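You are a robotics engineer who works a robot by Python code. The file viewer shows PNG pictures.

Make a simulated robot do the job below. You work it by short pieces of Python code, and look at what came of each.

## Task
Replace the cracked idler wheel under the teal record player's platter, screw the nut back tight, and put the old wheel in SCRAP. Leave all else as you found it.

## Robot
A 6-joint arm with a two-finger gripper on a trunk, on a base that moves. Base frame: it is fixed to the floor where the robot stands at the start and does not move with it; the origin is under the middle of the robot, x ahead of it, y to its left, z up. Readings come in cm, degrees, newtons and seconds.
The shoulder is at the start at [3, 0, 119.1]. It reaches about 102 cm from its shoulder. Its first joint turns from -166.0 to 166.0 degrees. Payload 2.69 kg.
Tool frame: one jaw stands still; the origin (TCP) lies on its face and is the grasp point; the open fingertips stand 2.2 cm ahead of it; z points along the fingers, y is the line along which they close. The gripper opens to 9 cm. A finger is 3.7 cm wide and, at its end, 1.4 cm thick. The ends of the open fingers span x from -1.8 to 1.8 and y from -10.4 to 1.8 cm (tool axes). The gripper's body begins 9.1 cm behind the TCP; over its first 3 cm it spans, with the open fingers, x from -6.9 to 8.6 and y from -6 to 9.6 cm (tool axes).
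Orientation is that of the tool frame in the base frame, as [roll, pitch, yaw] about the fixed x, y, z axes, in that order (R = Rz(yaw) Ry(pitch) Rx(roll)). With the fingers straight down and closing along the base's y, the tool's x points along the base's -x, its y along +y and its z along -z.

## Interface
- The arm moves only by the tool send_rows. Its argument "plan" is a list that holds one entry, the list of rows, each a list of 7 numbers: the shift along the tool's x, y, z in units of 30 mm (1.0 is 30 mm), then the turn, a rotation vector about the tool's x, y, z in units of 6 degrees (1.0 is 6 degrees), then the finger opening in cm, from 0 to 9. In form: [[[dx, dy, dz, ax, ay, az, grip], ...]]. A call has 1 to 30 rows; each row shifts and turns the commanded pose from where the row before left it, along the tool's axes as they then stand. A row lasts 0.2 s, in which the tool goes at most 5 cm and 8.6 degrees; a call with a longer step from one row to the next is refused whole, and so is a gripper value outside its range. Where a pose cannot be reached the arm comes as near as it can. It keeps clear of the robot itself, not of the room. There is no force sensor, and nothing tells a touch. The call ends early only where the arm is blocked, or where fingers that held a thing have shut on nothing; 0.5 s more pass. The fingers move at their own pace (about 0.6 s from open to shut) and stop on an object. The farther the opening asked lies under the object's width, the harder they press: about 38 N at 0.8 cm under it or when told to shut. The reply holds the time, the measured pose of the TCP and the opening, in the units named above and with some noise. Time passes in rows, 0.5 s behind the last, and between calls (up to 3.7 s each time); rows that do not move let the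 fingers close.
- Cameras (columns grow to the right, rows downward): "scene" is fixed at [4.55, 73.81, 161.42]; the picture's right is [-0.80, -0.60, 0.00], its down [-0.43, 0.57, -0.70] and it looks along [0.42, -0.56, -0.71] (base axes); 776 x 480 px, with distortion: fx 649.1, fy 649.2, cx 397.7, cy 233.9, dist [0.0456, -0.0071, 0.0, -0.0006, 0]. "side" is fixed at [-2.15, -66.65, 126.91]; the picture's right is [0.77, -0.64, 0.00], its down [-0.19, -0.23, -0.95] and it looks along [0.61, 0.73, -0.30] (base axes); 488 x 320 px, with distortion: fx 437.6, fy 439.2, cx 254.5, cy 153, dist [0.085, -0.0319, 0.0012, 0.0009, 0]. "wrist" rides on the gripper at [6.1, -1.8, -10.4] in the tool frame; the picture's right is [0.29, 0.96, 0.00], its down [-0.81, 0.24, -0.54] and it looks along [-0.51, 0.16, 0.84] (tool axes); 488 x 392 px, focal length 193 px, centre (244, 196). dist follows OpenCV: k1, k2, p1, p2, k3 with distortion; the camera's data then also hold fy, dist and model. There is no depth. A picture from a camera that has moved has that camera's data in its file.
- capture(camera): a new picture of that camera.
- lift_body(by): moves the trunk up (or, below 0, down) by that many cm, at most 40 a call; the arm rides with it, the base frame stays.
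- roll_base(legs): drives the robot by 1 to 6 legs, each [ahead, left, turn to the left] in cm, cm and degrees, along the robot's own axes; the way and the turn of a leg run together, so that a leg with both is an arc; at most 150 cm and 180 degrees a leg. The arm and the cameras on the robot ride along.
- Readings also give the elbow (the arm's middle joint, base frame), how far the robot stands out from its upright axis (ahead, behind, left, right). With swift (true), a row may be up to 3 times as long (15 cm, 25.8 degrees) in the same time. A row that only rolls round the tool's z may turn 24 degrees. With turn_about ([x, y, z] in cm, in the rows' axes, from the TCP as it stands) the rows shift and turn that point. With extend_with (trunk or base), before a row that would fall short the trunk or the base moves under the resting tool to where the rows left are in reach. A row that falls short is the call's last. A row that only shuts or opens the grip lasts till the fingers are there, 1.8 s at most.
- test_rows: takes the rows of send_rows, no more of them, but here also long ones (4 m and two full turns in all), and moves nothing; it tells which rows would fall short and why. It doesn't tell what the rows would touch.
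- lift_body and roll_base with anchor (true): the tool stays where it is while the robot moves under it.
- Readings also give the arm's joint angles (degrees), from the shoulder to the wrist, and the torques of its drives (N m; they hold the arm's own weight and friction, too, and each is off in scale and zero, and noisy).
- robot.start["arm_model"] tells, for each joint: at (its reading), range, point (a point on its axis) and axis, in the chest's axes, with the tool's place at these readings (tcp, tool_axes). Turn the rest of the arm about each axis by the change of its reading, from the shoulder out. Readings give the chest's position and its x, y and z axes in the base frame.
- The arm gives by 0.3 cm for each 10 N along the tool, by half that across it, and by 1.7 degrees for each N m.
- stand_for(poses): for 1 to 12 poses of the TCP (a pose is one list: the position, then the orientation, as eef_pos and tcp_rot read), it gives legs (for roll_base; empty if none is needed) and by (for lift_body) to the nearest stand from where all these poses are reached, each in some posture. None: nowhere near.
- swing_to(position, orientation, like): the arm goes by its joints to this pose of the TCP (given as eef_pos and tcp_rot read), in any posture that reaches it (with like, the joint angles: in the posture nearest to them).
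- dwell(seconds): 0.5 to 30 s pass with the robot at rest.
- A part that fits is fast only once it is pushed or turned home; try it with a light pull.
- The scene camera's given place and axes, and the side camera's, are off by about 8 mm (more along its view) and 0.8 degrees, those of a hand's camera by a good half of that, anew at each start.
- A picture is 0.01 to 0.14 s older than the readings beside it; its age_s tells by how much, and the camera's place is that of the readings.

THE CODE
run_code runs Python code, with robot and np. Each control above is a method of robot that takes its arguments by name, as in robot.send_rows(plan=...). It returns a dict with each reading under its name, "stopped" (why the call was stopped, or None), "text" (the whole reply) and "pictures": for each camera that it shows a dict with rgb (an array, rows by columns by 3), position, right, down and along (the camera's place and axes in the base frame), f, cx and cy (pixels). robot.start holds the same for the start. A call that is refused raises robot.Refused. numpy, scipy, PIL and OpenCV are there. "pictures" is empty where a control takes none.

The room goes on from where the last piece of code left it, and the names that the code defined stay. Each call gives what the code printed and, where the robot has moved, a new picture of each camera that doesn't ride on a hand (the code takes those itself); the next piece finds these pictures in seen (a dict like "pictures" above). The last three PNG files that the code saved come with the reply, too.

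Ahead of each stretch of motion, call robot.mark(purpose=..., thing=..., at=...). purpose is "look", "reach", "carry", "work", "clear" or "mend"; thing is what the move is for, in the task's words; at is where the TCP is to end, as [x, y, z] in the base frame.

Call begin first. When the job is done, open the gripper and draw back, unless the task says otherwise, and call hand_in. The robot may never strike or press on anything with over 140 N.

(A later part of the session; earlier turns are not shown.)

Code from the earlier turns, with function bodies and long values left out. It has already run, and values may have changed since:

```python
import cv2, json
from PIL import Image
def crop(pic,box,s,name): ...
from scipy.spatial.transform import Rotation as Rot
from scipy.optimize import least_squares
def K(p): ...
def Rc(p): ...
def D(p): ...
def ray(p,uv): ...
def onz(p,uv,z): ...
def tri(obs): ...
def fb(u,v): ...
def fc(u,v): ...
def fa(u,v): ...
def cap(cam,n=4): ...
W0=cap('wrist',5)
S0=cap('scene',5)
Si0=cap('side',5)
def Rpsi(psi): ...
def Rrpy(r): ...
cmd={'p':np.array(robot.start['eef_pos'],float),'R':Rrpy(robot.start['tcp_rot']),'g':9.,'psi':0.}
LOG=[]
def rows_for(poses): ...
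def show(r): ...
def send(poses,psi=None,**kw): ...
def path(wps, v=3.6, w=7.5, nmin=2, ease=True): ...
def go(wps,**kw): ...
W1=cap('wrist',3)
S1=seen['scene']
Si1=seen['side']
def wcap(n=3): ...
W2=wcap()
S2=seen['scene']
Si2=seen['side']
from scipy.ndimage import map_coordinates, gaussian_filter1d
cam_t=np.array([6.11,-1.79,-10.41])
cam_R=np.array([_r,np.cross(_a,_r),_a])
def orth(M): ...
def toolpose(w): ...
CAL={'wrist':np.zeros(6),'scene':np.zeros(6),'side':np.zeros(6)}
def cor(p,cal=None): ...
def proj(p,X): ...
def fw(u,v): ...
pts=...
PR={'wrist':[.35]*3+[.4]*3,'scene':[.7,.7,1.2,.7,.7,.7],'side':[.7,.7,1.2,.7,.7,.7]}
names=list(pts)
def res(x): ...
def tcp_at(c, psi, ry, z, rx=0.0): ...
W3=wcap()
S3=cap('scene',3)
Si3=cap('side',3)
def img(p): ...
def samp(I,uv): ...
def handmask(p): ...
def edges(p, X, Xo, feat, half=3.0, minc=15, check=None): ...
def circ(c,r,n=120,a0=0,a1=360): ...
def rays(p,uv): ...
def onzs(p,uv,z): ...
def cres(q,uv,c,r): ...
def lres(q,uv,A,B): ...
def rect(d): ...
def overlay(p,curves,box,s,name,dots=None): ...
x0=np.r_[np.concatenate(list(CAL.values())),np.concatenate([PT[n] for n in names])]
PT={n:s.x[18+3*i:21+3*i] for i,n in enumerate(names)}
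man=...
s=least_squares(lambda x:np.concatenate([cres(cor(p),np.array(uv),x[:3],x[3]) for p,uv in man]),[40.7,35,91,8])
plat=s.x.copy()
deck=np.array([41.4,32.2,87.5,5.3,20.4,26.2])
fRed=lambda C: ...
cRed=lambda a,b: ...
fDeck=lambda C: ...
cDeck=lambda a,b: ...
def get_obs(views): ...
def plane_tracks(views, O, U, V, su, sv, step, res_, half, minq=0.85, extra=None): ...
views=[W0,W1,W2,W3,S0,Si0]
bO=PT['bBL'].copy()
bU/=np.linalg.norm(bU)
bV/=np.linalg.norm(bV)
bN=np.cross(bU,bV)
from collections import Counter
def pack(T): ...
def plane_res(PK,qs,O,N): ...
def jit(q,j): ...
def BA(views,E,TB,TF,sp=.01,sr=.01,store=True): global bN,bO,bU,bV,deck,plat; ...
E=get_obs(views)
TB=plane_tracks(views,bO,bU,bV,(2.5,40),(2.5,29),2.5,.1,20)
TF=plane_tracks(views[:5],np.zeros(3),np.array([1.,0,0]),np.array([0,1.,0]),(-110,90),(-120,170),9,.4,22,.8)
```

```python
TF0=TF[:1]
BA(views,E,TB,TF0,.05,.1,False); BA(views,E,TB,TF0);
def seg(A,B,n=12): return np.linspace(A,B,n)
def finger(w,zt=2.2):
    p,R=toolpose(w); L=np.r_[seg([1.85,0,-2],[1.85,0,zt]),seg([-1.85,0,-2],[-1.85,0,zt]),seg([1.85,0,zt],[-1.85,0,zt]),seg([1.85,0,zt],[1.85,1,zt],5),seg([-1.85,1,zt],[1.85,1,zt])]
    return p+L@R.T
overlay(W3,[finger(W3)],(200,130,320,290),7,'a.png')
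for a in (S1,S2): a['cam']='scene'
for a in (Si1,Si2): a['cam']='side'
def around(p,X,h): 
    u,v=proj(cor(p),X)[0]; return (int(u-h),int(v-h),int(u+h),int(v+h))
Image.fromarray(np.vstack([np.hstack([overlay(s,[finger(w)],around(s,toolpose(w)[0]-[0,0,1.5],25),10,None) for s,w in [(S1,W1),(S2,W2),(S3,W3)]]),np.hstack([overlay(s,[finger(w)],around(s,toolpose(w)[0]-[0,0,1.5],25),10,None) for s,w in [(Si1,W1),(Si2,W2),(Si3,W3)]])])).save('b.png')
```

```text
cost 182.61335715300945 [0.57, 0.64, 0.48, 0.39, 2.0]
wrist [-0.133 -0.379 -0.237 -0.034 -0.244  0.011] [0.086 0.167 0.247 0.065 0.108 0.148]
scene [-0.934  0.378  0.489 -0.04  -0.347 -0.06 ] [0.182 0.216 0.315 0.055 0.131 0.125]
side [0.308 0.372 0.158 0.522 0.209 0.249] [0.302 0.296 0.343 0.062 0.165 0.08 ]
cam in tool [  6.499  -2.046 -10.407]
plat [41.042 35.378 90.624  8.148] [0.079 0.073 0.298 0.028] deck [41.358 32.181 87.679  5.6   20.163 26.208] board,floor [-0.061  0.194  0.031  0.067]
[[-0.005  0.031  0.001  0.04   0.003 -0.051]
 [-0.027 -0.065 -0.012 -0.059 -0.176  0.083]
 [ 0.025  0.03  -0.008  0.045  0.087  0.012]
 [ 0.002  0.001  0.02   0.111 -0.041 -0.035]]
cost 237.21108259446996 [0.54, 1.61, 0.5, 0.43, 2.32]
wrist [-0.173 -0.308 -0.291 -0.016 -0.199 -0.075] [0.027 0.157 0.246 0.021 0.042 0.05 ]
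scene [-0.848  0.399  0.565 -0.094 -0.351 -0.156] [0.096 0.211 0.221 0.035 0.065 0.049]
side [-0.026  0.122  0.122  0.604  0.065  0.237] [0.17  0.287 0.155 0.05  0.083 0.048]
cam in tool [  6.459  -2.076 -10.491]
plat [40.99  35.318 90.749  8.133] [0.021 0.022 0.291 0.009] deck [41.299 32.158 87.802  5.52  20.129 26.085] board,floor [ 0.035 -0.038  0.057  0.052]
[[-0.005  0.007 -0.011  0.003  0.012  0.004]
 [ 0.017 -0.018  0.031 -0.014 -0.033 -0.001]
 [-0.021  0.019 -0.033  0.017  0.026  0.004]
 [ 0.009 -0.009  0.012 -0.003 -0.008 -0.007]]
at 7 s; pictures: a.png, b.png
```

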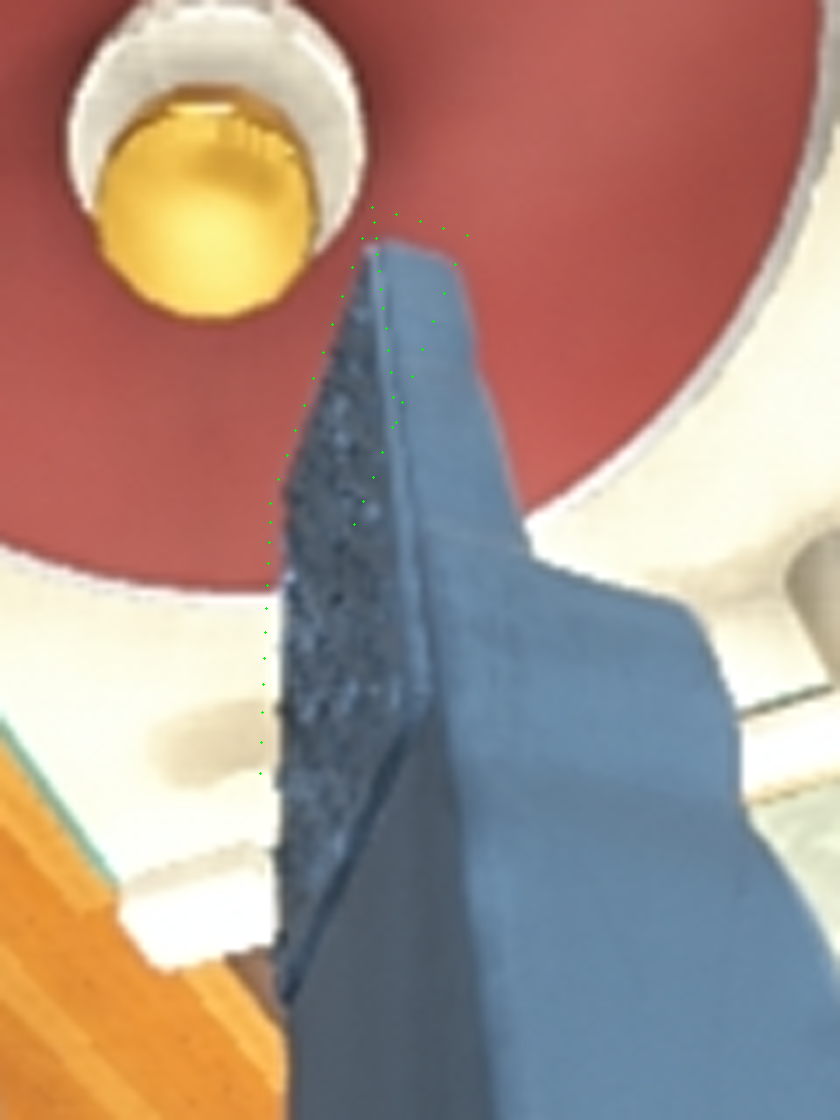

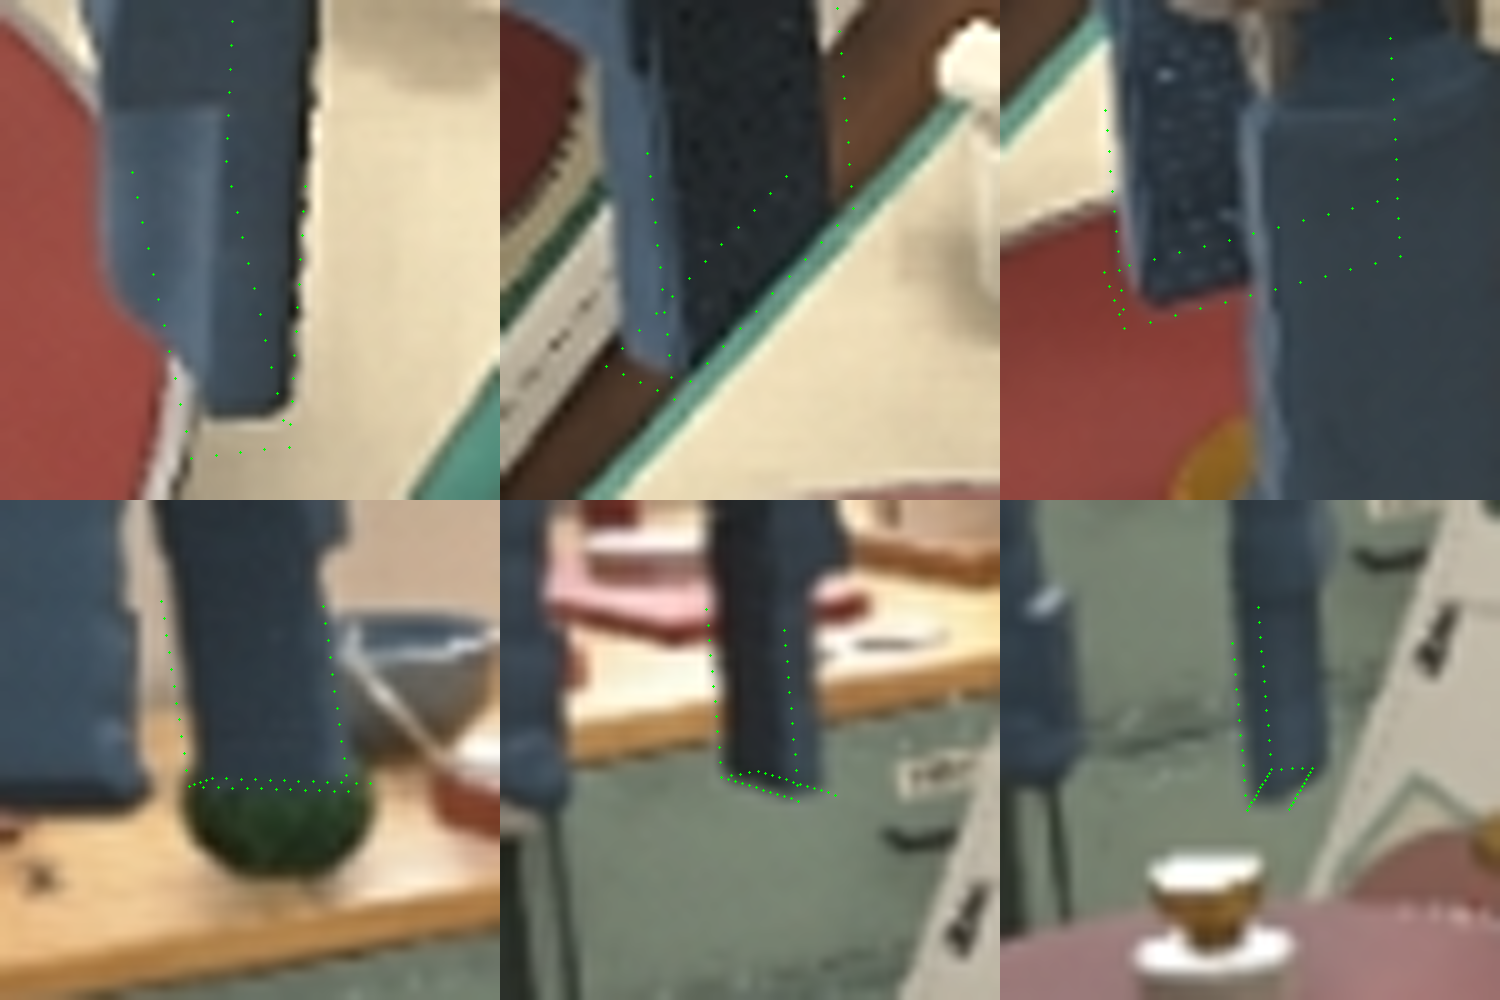

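```python
def unc(box,s,u,v): return np.array([box[0]+(u+.5)/s-.5,box[1]+(v+.5)/s-.5])
bx={k:around(s,toolpose(w)[0]-[0,0,1.5],25) for k,(s,w) in dict(S1=(S1,W1),S2=(S2,W2),S3=(S3,W3),Si2=(Si2,W2),Si3=(Si3,W3)).items()}
FO=[('W3','W3',1,unc((200,130),7,368,245)),('W3','W3',-1,unc((200,130),7,283,487)),
('S0','W2',1,unc(bx['S2'],10,183,372)),('S0','W2',-1,unc(bx['S2'],10,335,207)),('S0','W3',1,unc(bx['S3'],10,145,310)),('S0','W1',1,unc(bx['S1'],10,292,414)),
('Si0','W2',1,unc(bx['Si2'],10,225,275)),('Si0','W2',-1,unc(bx['Si2'],10,295,297)),('Si0','W3',-1,unc(bx['Si3'],10,252,305))]
WN={p['n']:p for p in views}
def BA(views,E,TB,sp=.04,sr=.1,store=True):
    global plat,deck,bO,bN,bU,bV
    PB=pack(TB); wv=[p['n'] for p in views if p['cam']=='wrist']
    def f(x,parts=False):
        cal={k:x[6*i:6*i+6] for i,k in enumerate(CAL)}; out=[np.concatenate([cal[k]/PR[k] for k in cal])]
        pl=x[18:22];dk=x[22:28];bd=x[28:31]; J=x[34:].reshape(-1,6); out.append(np.r_[(J/([sp]*3+[sr]*3)).ravel(),x[32]/.08,x[33]/.06])
        qs={p['n']:cor(p,cal) for p in views}; JJ=dict(zip(wv,J))
        for k,j in JJ.items(): qs[k]=jit(qs[k],j)
        Q=rect(dk); o=[]
        for p,k,e in E: o.append((cres(qs[p['n']],e,pl[:3],pl[3]) if k=='plat' else lres(qs[p['n']],e,Q[k],Q[(k+1)%4])))
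        rob=lambda r,s:np.sign(r)*np.sqrt(2*np.log1p((r/s)**2/2))
        out.append(rob(np.concatenate(o),.25)*.6); N=bN+bd[1]*bU*.01+bd[2]*bV*.01; N=N/np.linalg.norm(N)
        out.append(rob(plane_res(PB,qs,bO+bd[0]*bN,N),.12)); o=[]
        for c,w,sg,uv in FO:
            p,R=toolpose(jit(WN[w],JJ[w])); o.append((proj(qs[c],p+R@[sg*x[31],x[32],2.2+x[33]])[0]-uv)/.6)
        out.append(np.concatenate(o))
        return out if parts else np.concatenate(out)
    x0=np.r_[np.concatenate(list(CAL.values())),plat,deck,0,0,0,1.5,np.zeros(2+6*len(wv))]
    s=least_squares(f,x0,max_nfev=40); sd=np.sqrt(np.diag(np.linalg.inv(s.jac.T@s.jac))); x=s.x
    print('cost',s.cost,[round(float(np.sqrt(np.mean(o**2))),2) for o in f(x,True)])
    for i,k in enumerate(CAL): print(k,x[6*i:6*i+6],sd[6*i:6*i+6])
    print('cam in tool',cam_t+cam_R.T@x[:3]); print('plat',x[18:22],sd[18:22],'deck',x[22:28],'board',x[28:31],'tip',x[31:34]); print(x[34:].reshape(-1,6))
    if store:
        for i,k in enumerate(CAL): CAL[k]=x[6*i:6*i+6].copy()
        for k,j in zip(wv,x[34:].reshape(-1,6)): WN[k]['jit']=j
        plat=x[18:22].copy();deck=x[22:28].copy(); bO=bO+x[28]*bN; N=bN+x[29]*bU*.01+x[30]*bV*.01; bN=N/np.linalg.norm(N); bU=bU-bN*(bU@bN); bU/=np.linalg.norm(bU); bV=np.cross(bN,bU)
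    return x
BA(views,E,TB);
def J_(p):
    return jit(p,p['jit']) if 'jit' in p else p
for w in (W1,W2,W3): print(toolpose(J_(w))[0]-w['cmd']['p'],np.array(w['r']['eef_pos'])-w['cmd']['p'])
def stack(c,prof): return [circ([c[0],c[1],c[2]+z],r,40) for z,r in prof]
prof=[(0,1.9),(1.2,1.9),(3.3,1.3),(2.5,1.3),(1.2,.7)]
Image.fromarray(np.vstack([np.hstack([overlay(J_(p),stack(plat,prof),around(p,plat[:3]+[0,0,1.5],h),600//(2*h),None) for p,h in row]) for row in [[(W3,30),(W2,25)],[(S0,25),(Si0,15)]]])).save('a.png')
overlay(J_(W0),stack(plat,prof),around(W0,plat[:3]+[0,0,1.5],20),20,'b.png');
```

```text
cost 205.5561134657152 [0.58, 0.59, 0.48, 0.46, 0.65]
wrist [-0.198 -0.385 -0.161 -0.046 -0.232  0.027] [0.058 0.044 0.083 0.063 0.088 0.114]
scene [-0.912  0.394  0.717 -0.018 -0.367 -0.037] [0.142 0.088 0.18  0.053 0.101 0.096]
side [0.176 0.375 0.407 0.541 0.211 0.227] [0.229 0.133 0.252 0.059 0.128 0.069]
cam in tool [  6.447  -2.098 -10.339]
plat [40.97  35.353 90.622  8.124] [0.056 0.043 0.082 0.018] deck [41.282 32.167 87.686  5.605 20.104 26.128] board [0.018 0.239 0.03 ] tip [ 1.544  0.032 -0.009]
[[ 0.005  0.019 -0.017  0.064 -0.006 -0.039]
 [-0.023 -0.039  0.004 -0.046 -0.14   0.083]
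 [ 0.014  0.037 -0.012  0.05   0.091  0.017]
 [ 0.002 -0.019  0.027  0.085 -0.032 -0.04 ]]
[0.24  0.098 0.203] [0.2  0.03 0.28]
[-0.115  0.055  0.226] [-0.03  0.07  0.21]
[-0.241  0.119  0.217] [-0.259  0.258  0.21 ]
at 7 s; pictures: a.png, b.png
```

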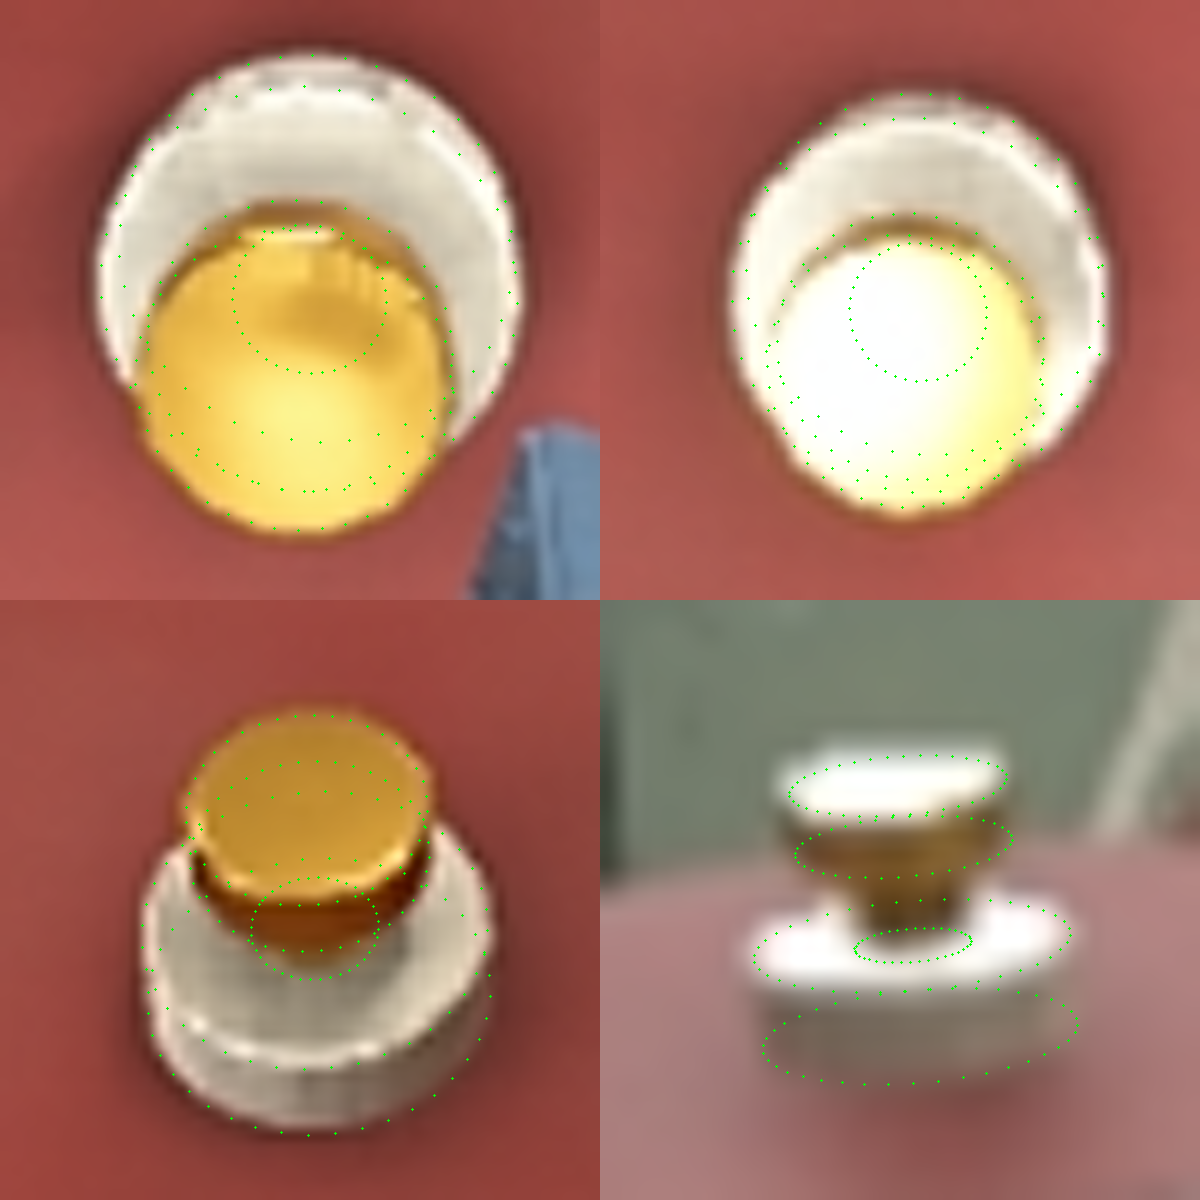

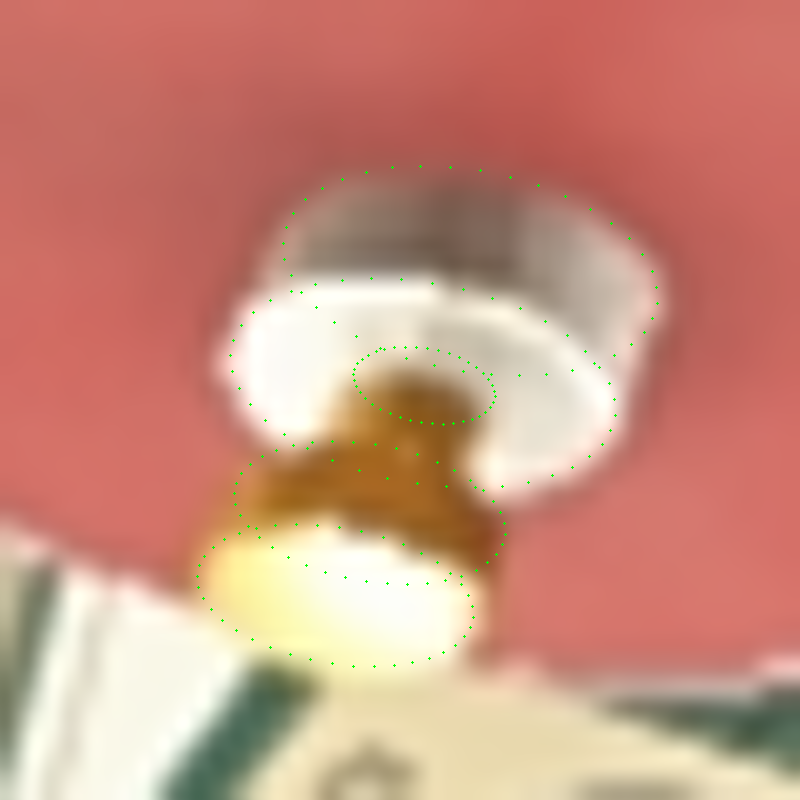

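```python
def toolcam():
    return cor({'cam':'wrist','position':cam_t,'right':cam_R[0],'down':cam_R[1],'along':cam_R[2],'f':W0['f'],'cx':W0['cx'],'cy':W0['cy']})
TC=toolcam()
def onx(uv,x):
    o,d=ray(TC,uv); return o+d*(x-o[0])/d[0]
print('pad rear',onx(unc((200,130),7,418,712),1.54),onx(unc((200,130),7,283,995),-1.54),'tip',onx(FO[0][3],1.54),onx(FO[1][3],-1.54))
print('moving pad',onx(fw(410,462),1.54),onx(fw(407,562),-1.54),onx(fw(466,390),1.54),onx(fw(460,472),-1.54))
def sync(w,r=None):
    p,R=toolpose(J_(w)); r=r or w['r']
    if 'jit' not in w: p=(p+np.array(r['eef_pos']))/2
    cmd['p']=p.copy()
sync(W3); AX=plat[:2].copy(); plat0=plat.copy(); deck0=deck.copy()
r=go([(tcp_at(AX,-124,1.62,96.2),-124,4.0),(tcp_at(AX,-124,1.55,95.0),-124,3.8),(tcp_at(AX,-124,1.38,94.65),-124,3.8)],v=1.1)
def wcap(n=3):
    p=cap('wrist',n); p['cmd']=dict(cmd); p['r']=LOG[-1][1]; p['cam']='wrist'; return p
W4=wcap()
def fitplat(w,init=None,verbose=True):
    c=np.array(plat0 if init is None else init,float).copy()
    for half in (5,2):
        e=edges(w,circ(c,c[3]),circ(c,c[3]+.1),fRed,half,30,cRed); q=cor(w)
        s=least_squares(lambda x:cres(q,e,x,c[3]),c[:3],loss='soft_l1',f_scale=.3); c[:3]=s.x
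    p,R=toolpose(w); t=R.T@(c[:3]-p)
    if verbose: print('platter',c[:3],'in tool',t,'n',len(e),'rms',round(float(np.std(s.fun)),2),'| cam-derived err',p-w['cmd']['p'],Rot.from_matrix(R@w['cmd']['R'].T).as_rotvec(degrees=True))
    return c,t
fitplat(W3);fitplat(W4)
overlay(W4,stack(plat,prof),(130,100,330,290),6,'a.png');
```

```text
pad rear [ 1.54   0.053 -4.579] [-1.54   0.143 -4.267] tip [1.54  0.027 2.136] [-1.54   0.045  2.259]
moving pad [ 1.54  -4.244 -2.96 ] [-1.54  -4.329 -2.21 ] [ 1.54  -4.163  0.613] [-1.54  -4.21   1.795]
t 8.2 pos [42.4, 34.47, 94.59] rot [-179.7, -0.1, 56.0] gap 3.8 stop None
   err [ 0.286 -0.112 -0.06 ] rot err [0.251 0.193 0.   ] 
   j [-41.2, 39.0, 0.0, 108.8, 0.4, 32.0, 164.7] tq [0.44, -23.19, 0.43, -6.38, 0.21, 0.04, -0.06]
platter [40.961 35.348 90.597] in tool [ 0.378 -1.488  7.908] n 91 rms 0.13 | cam-derived err [-0.244  0.121  0.2  ] [0.218 0.078 0.012]
platter [41.148 35.448 90.696] in tool [-0.033 -1.47   3.889] n 87 rms 0.35 | cam-derived err [ 0.29   0.059 -0.073] [0.21  0.266 0.043]
at 8 s; pictures: scene, side, a.png
```

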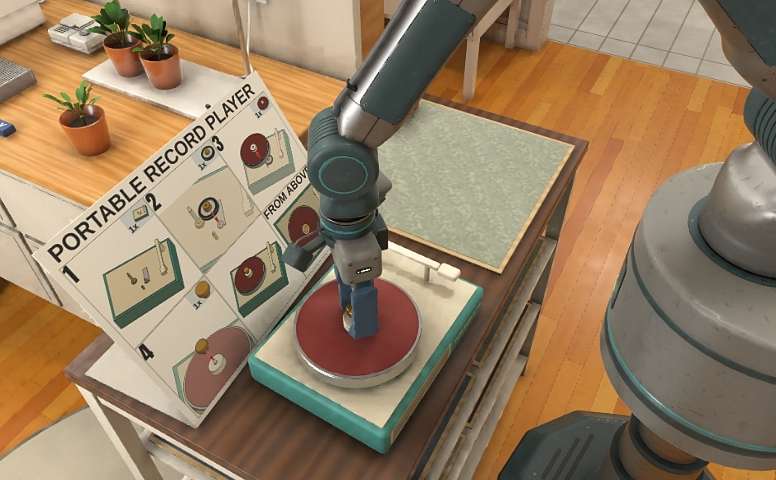

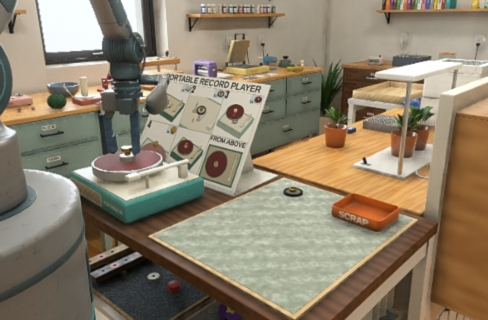

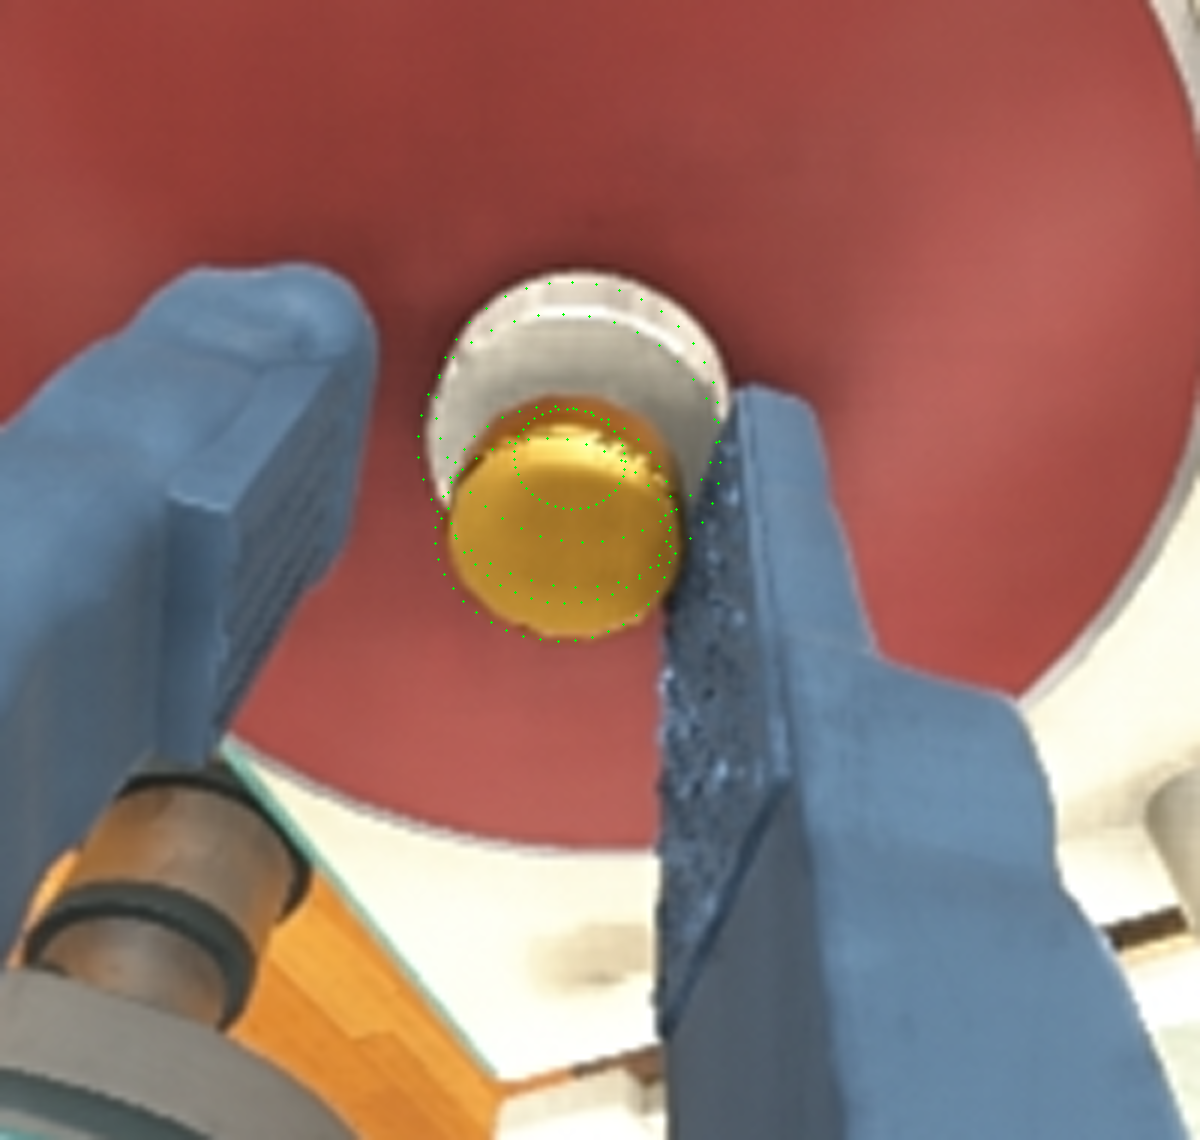

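```python
for uv,x in [((230,510),1.7),((335,368),1.7),((377,340),1.7),((320,265),1.85),((215,755),-1.7),((330,580),-1.7),((355,525),-1.7)]: print(onx(unc((130,100),6,*uv),x))
def board_pts(w):
    T=plane_tracks([w]+[J_(v) for v in (W2,W3,S0)],bO,bU,bV,(2.5,40),(2.5,29),2.,.1,20); X=[];U=[]
    for t in T:
        me=[uv for p,uv in t if p is w]
        if not me: continue
        Y=[]
        for p,uv in t:
            if p is w: continue
            o,d=ray(cor(p),uv); Y.append(o+d*((bO-o)@bN)/(d@bN))
        X.append(np.mean(Y,0));U.append(me[0])
    return np.array(X).reshape(-1,3),np.array(U).reshape(-1,2)
def locate(w,use_plat=True,use_board=True,use_deck=True,verbose=True):
    w.pop('jit',None); j=np.zeros(6)
    X,U=board_pts(w) if use_board else (np.zeros((0,3)),np.zeros((0,2)))
    for it in range(3):
        v=jit(w,j); handmask(w); v['mask']=w['mask']; Es=[]
        h=5 if it==0 else 2
        if use_plat:
            e=edges(v,circ(plat,plat[3]),circ(plat,plat[3]+.1),fRed,h,30,cRed)
            if len(e)>3: Es.append(('plat',e))
        Q=rect(deck)
        for i in range(4 if use_deck else 0):
            t=np.linspace(.03,.97,40)[:,None]; Y=Q[i]*(1-t)+Q[(i+1)%4]*t
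            e=edges(v,Y,Y+.01*(Y-deck[:3]),fDeck,h,40,cDeck)
            if len(e)>2: Es.append((i,e))
        def f(j):
            q=cor(jit(w,j)); o=[j/([.15]*3+[.2]*3)]
            for k,e in Es: o.append((cres(q,e,plat[:3],plat[3]) if k=='plat' else lres(q,e,Q[k],Q[(k+1)%4]))/.4)
            if len(X): o.append(((proj(q,X)-U)/.25).ravel())
            return np.concatenate(o)
        s=least_squares(f,j,loss='soft_l1'); j=s.x
    w['jit']=j; p,R=toolpose(J_(w)); sd=np.sqrt(np.diag(np.linalg.inv(s.jac.T@s.jac)))
    if verbose:
        print('located TCP',p,'err vs cmd',p-w['cmd']['p'],Rot.from_matrix(R@w['cmd']['R'].T).as_rotvec(degrees=True),'\n   jit',j,'sd',sd,[(k,len(e)) for k,e in Es],len(X),'rms',round(float(np.std(s.fun)),2))
    return p,R
p,R=locate(W4); print(R.T@(np.r_[AX,93.6]-p))
p,R=locate(W4,use_board=False); print(R.T@(np.r_[AX,93.6]-p))
overlay(J_(W4),stack(plat,prof)+[circ(plat,plat[3])],(0,0,488,392),2.5,'a.png');
```

```text
[ 1.7   -4.022 -3.128]
[ 1.7   -3.96  -0.434]
[ 1.7   -3.769  0.419]
[ 1.85  -4.632  1.532]
[-1.7   -4.206 -2.069]
[-1.7   -3.949  1.104]
[-1.7   -3.965  2.396]
located TCP [42.207 34.54  94.511] err vs cmd [ 0.094 -0.041 -0.139] [0.293 0.128 0.006] 
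   jit [-0.217 -0.116 -0.052  0.082 -0.137 -0.037] sd [0.014 0.017 0.01  0.053 0.038 0.019] [('plat', 87), (1, 35), (2, 26), (3, 8)] 20 rms 0.66
[-0.021 -1.477  0.918]
located TCP [42.207 34.528 94.509] err vs cmd [ 0.093 -0.054 -0.141] [0.43  0.1   0.094] 
   jit [-0.232 -0.151 -0.039  0.22  -0.166  0.05 ] sd [0.026 0.023 0.011 0.076 0.081 0.045] [('plat', 87), (1, 35), (2, 26), (3, 6)] 0 rms 0.67
[-0.01  -1.482  0.917]
at 8 s; pictures: a.png
```

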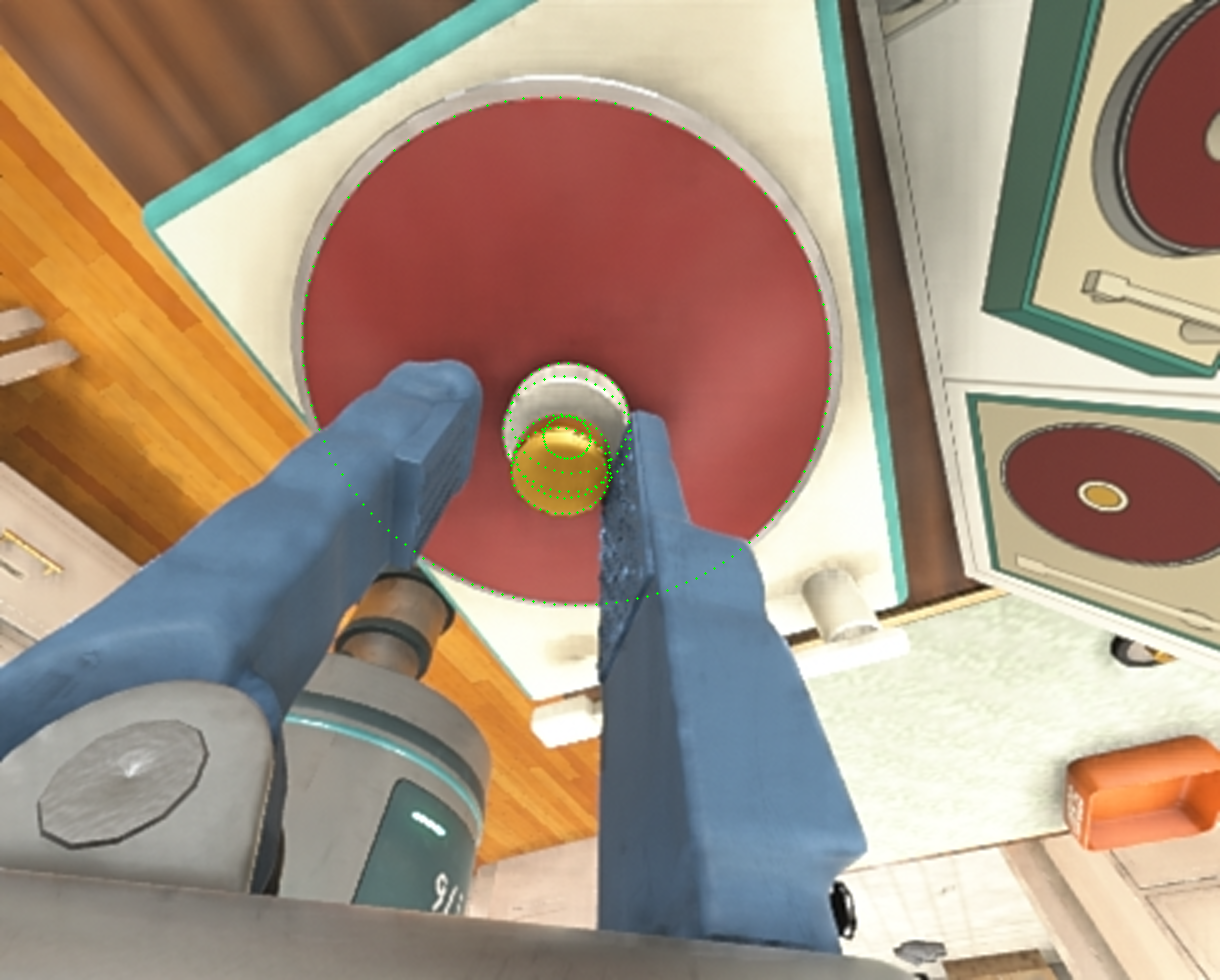

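```python
p,R=locate(W4,verbose=False); cmd['p']=p.copy()
RN=1.33; z0=p[2]
robot.mark(purpose='work',thing='nut',at=[float(x) for x in tcp_at(AX,204,RN,z0+.2)])
q=tcp_at(AX,-124,RN,z0)
r=send([(q,Rpsi(-124),3.2),(q,Rpsi(-124),1.6)],-124)
W5=wcap(); p,R=locate(W5); print('nut in tool',R.T@(np.r_[AX,93.6]-p))
def turn(psi1,z1,g,step=8.,ry=None,rx=0.,ax=None):
    ax=AX if ax is None else ax; ry=RN if ry is None else ry
    n=int(np.ceil(abs(psi1-cmd['psi'])/step))
    return [(tcp_at(ax,s,ry,z,rx),Rpsi(s),g) for s,z in zip(np.linspace(cmd['psi'],psi1,n+1)[1:],np.linspace(cmd['p'][2],z1,n+1)[1:])]
for kw in ({'turn_about':[0,-RN,0]},):
    for row in ([0,0,0,0,0,-3,1.6],[0,0,-.003,0,0,-3,1.6]):
        try: print(robot.test_rows(plan=[[row]*18],**kw)['text'])
        except Exception as e: print('ref',e)
overlay(J_(W5),stack(plat,prof),(130,100,330,290),6,'a.png');
```

```text
t 8.8 pos [42.25, 34.59, 94.56] rot [-180.0, -0.1, 56.1] gap 2.49 stop None
   err [ 0.178 -0.02   0.049] rot err [ 0.083 -0.056  0.1  ] 
   j [-41.4, 38.9, 0.0, 108.9, -0.1, 32.0, 165.4] tq [0.39, -23.58, 0.41, -5.91, -0.13, -0.04, 0.03]
located TCP [42.051 34.622 94.572] err vs cmd [-0.021  0.013  0.061] [ 0.048 -0.048 -0.005] 
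   jit [-0.115 -0.03   0.009  0.152 -0.051 -0.058] sd [0.013 0.016 0.009 0.051 0.037 0.018] [('plat', 87), (1, 33), (2, 26), (3, 6)] 19 rms 0.45
nut in tool [ 0.    -1.305  0.972]
every row is in reach
every row is in reach
at 9 s; pictures: scene, side, a.png
```

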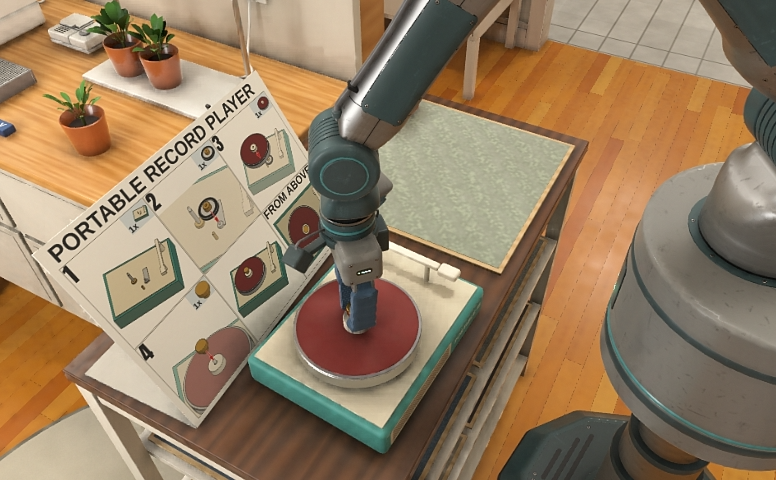

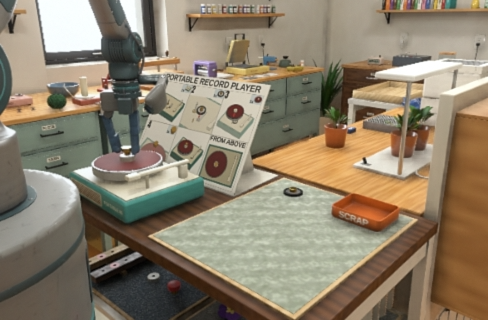

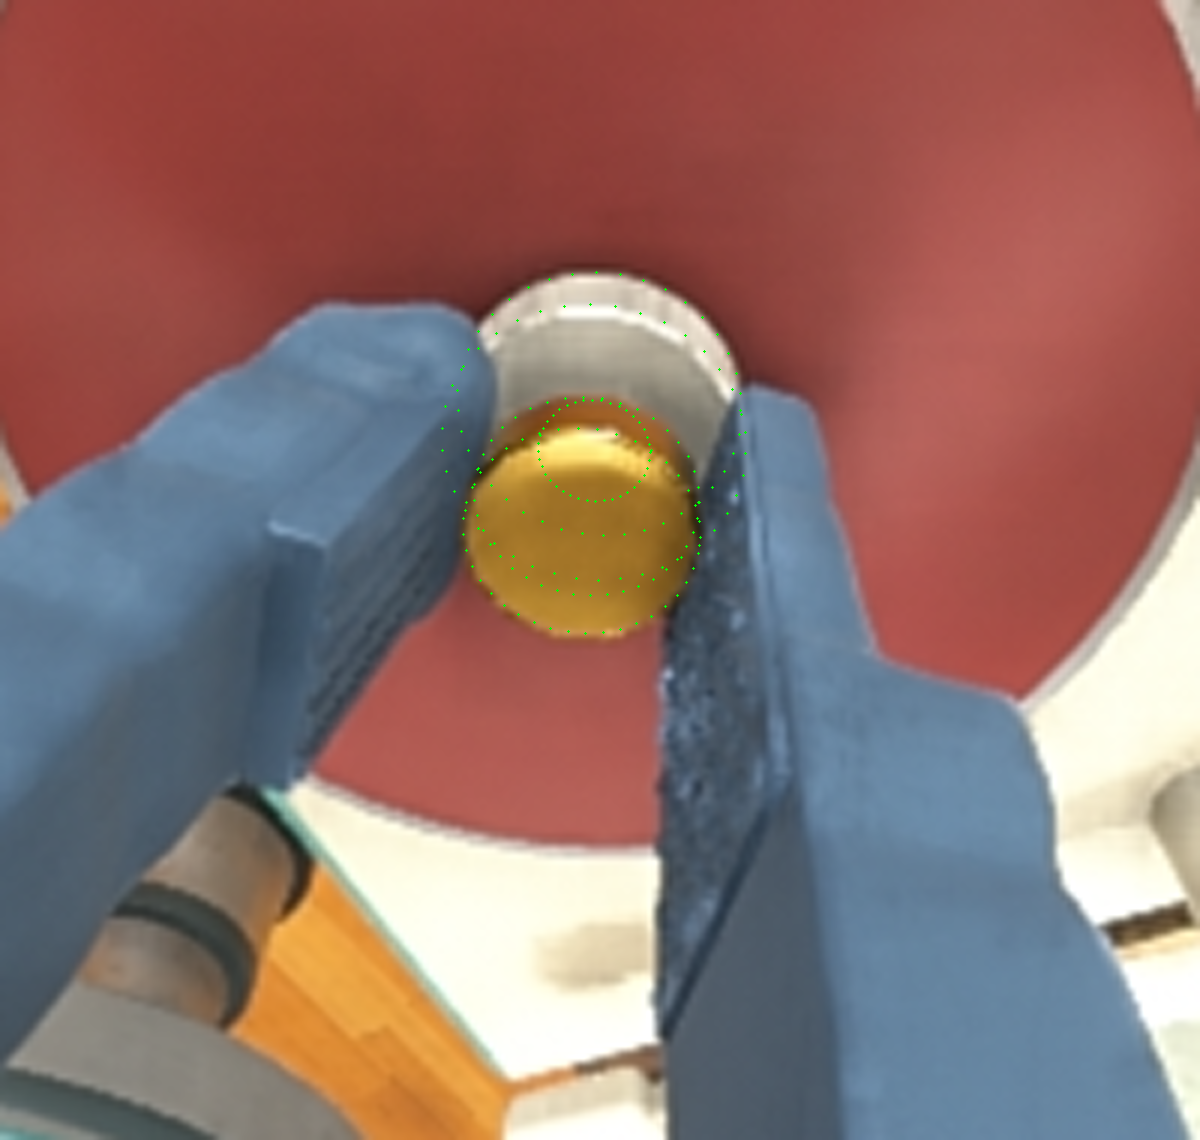

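```python
RN=1.31; cmd['p']=tcp_at(AX,-124,RN,p[2])
def roll(steps,g,dz=0.,about=None,pre=[],post=[]):
    # steps: degrees of psi per row (anticlockwise from above positive); dz: total rise
    about=np.array([0,-RN,0.]) if about is None else np.array(about,float); tot=sum(steps)
    rows=pre+[[0,0,float(-dz*s/tot/3),0,0,float(-s/6),g] for s in steps]+post
    r=robot.send_rows(plan=[rows],turn_about=[float(a) for a in about])
    c=cmd['p']+cmd['R']@about
    for row in rows:
        c=c+cmd['R']@(3*np.array(row[:3])); cmd['psi']-=row[5]*6; cmd['R']=Rpsi(cmd['psi'])
    cmd['p']=c-cmd['R']@about; cmd['g']=rows[-1][6]
    LOG.append((dict(cmd),{k:v for k,v in r.items() if k!='pictures'})); show(r)
    if r['stopped']: print(r['text'])
    return r
try: r=roll([4,8,12,14,14,14,14,14,14],1.6,.05)
except robot.Refused as e:
    print(e); r=roll([4,8,12,14,14,14,14,14,14],1.6)
W6=wcap(); p,R=locate(W6); print('nut in tool',R.T@(np.r_[AX,93.6]-p))
def deckcheck(n=2):
    s=cap('scene',n); s['cam']='scene'; out=[]
    for im in (S0,s):
        d=deck0.copy()
        for h in (5,2):
            Q=rect(d); Es=[]
            for i in range(4):
                t=np.linspace(.03,.97,50)[:,None]; Y=Q[i]*(1-t)+Q[(i+1)%4]*t
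                e=edges(im,Y,Y+.01*(Y-d[:3]),fDeck,h,40,cDeck)
                if len(e)>2: Es.append((i,e))
            q=cor(im)
            def f(x):
                dd=d.copy(); dd[[0,1,3]]=x; Q=rect(dd); return np.concatenate([lres(q,e,Q[k],Q[(k+1)%4]) for k,e in Es])
            d[[0,1,3]]=least_squares(f,d[[0,1,3]],loss='soft_l1',f_scale=.3).x
        out.append(d[[0,1,3]])
    print('player moved by',out[1]-out[0]); return s,out[1]-out[0]
deckcheck()
overlay(J_(W6),stack(plat,prof),(130,100,330,290),6,'a.png');
```

```text
row 3 steps farther than a row can; nothing moved
Traceback (most recent call last):
  File "code16", line 17, in <module>
    print(e); r=roll([4,8,12,14,14,14,14,14,14],1.6)
                ~~~~^^^^^^^^^^^^^^^^^^^^^^^^^^^^^^^^
  File "code16", line 7, in roll
    r=robot.send_rows(plan=[rows],turn_about=[float(a) for a in about])
Refused: row 3 steps farther than a row can; nothing moved
at 9 s; pictures: scene, side
```

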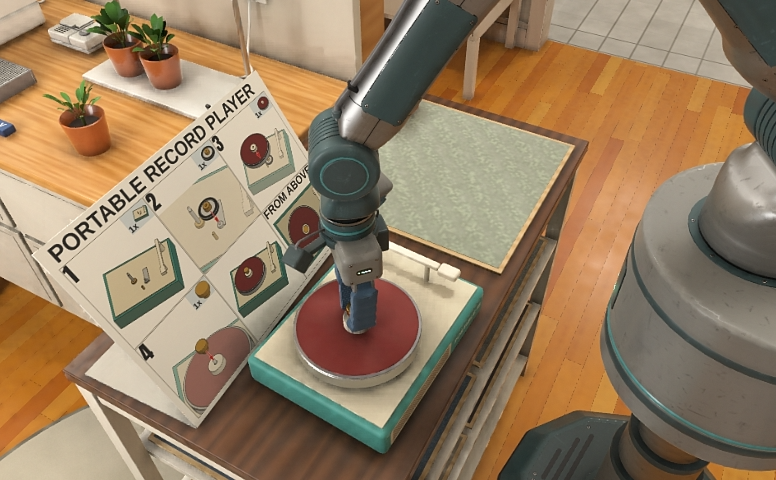

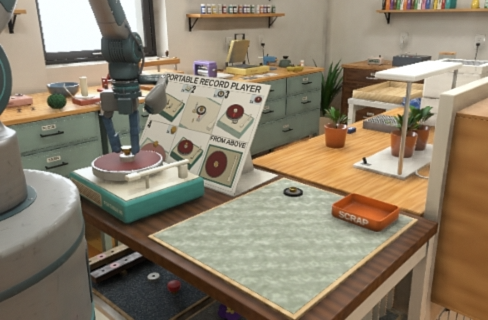

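```python
r=roll([4,7]+[8.4]*12,1.6,.05)
W6=wcap(); p,R=locate(W6); print('nut in tool',R.T@(np.r_[AX,93.6]-p))
def deckcheck(n=2):
    s=cap('scene',n); s['cam']='scene'; out=[]
    for im in (S0,s):
        d=deck0.copy()
        for h in (5,2):
            Q=rect(d); Es=[]
            for i in range(4):
                t=np.linspace(.03,.97,50)[:,None]; Y=Q[i]*(1-t)+Q[(i+1)%4]*t
                e=edges(im,Y,Y+.01*(Y-d[:3]),fDeck,h,40,cDeck)
                if len(e)>2: Es.append((i,e))
            q=cor(im)
            def f(x):
                dd=d.copy(); dd[[0,1,3]]=x; Q=rect(dd); return np.concatenate([lres(q,e,Q[k],Q[(k+1)%4]) for k,e in Es])
            d[[0,1,3]]=least_squares(f,d[[0,1,3]],loss='soft_l1',f_scale=.3).x
        out.append(d[[0,1,3]])
    print('player moved by',out[1]-out[0]); return s,out[1]-out[0]
deckcheck()
overlay(J_(W6),stack(plat,prof),(130,100,330,290),6,'a.png');
```

```text
t 12.0 pos [41.37, 36.52, 94.53] rot [-179.8, 0.0, 167.8] gap 2.49 stop None
   err [ 0.124 -0.114 -0.092] rot err [-0.195  0.042 -0.   ] 
   j [-43.8, 39.6, 0.0, 107.2, -0.3, 33.1, 56.2] tq [-2.19, -23.07, 0.51, -6.75, 0.58, -0.48, -0.01]
located TCP [41.248 36.634 94.625] err vs cmd [0.002 0.    0.003] [-0.187  0.023 -0.013] 
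   jit [-0.148  0.051 -0.111 -0.009  0.113 -0.035] sd [0.011 0.011 0.01  0.029 0.031 0.017] [('plat', 87), (2, 36), (3, 38)] 33 rms 0.61
nut in tool [ 0.002 -1.307  1.029]
player moved by [-0.002  0.03   0.042]
at 12 s; pictures: scene, side, a.png
```

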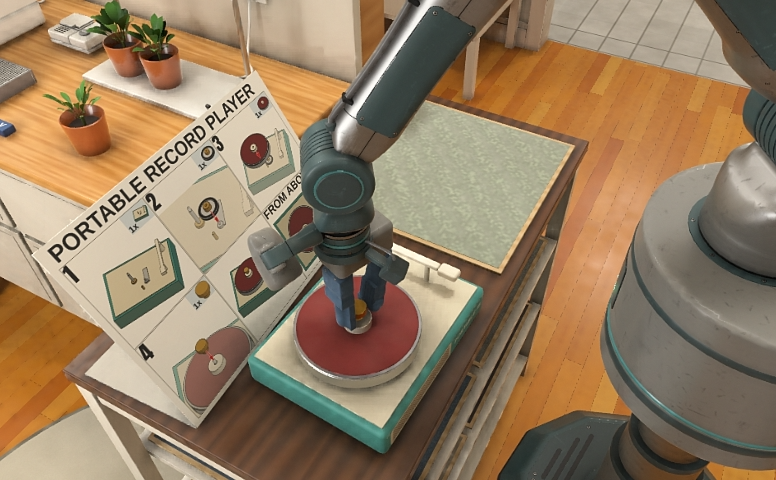

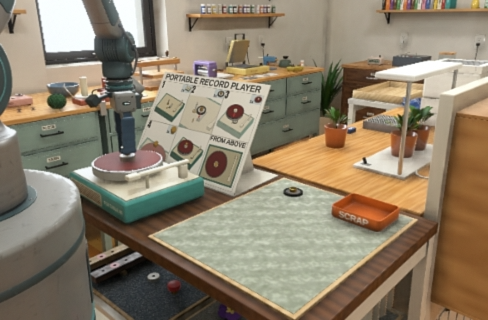

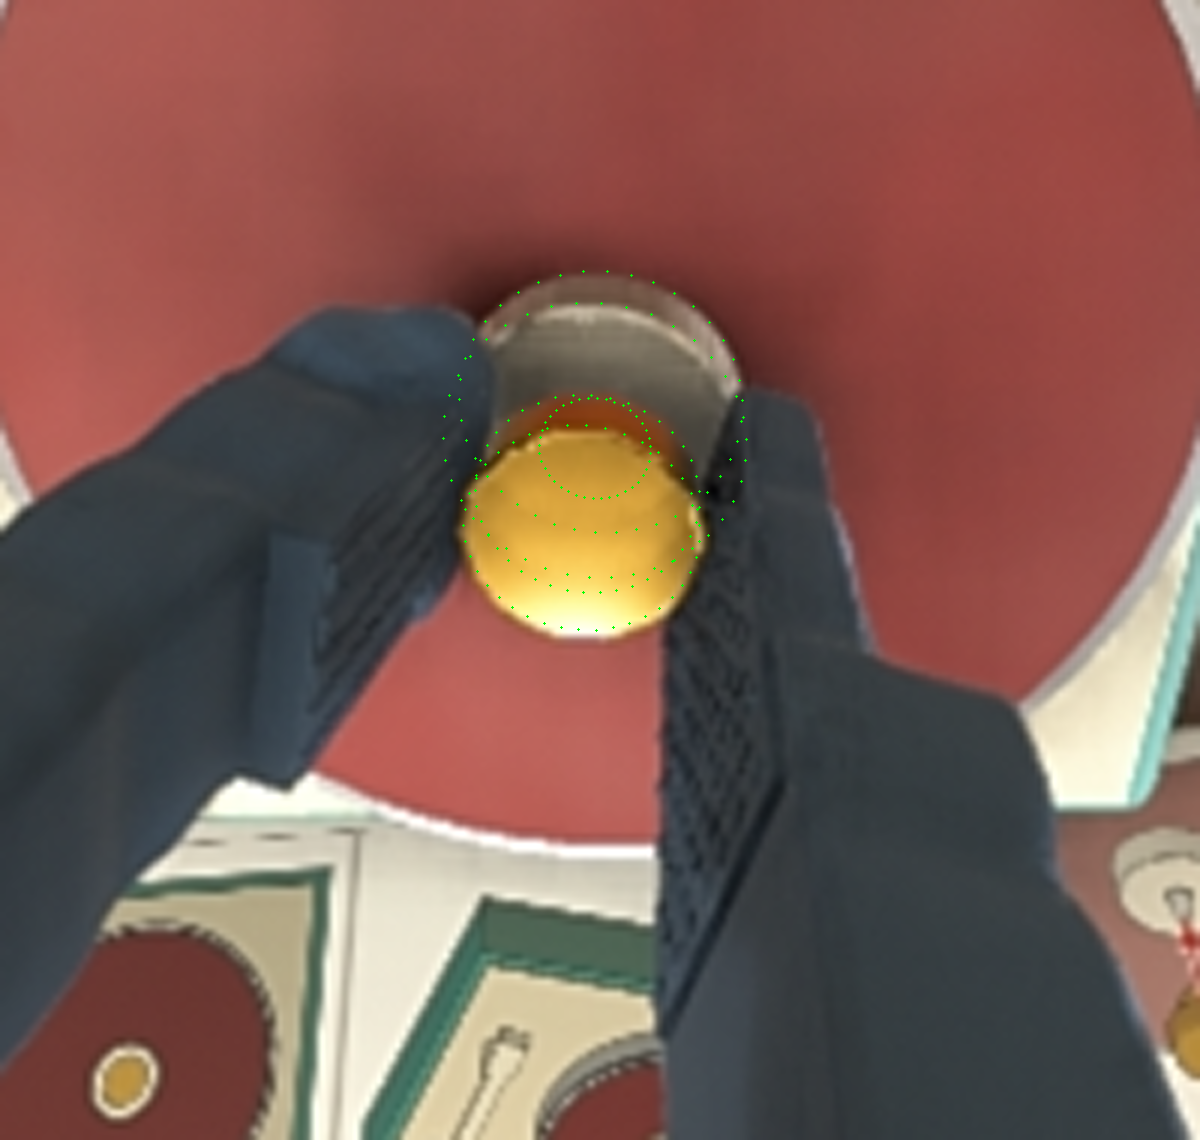

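```python
r=roll([6]+[8.4]*25+[4],1.6,.27)
W7=wcap(); p,R=locate(W7); print('nut in tool',R.T@(np.r_[AX,93.6]-p))
s,_=deckcheck()
overlay(J_(W7),stack(plat,prof),(130,100,330,290),6,'a.png');
crop(s,(310,260,410,360),10,'b.png')
```

```text
t 17.6 pos [41.75, 34.09, 94.64] rot [179.7, 0.1, 27.7] gap 2.49 stop None
   err [ 0.169 -0.105 -0.252] rot err [-0.312 -0.051 -0.1  ] 
   j [-41.6, 38.2, 0.0, 110.1, -0.4, 31.6, -165.8] tq [-1.68, -26.06, 0.49, -6.77, 0.42, 0.63, -0.06]
located TCP [41.574 34.195 94.667] err vs cmd [-0.006  0.    -0.225] [-0.135  0.04  -0.129] 
   jit [-0.129 -0.088 -0.016  0.145  0.03  -0.058] sd [0.017 0.024 0.01  0.072 0.053 0.033] [('plat', 87), (1, 31), (2, 31)] 3 rms 0.63
nut in tool [ 0.004 -1.309  1.065]
player moved by [-0.003  0.027  0.055]
at 18 s; pictures: scene, side, a.png, b.png
```

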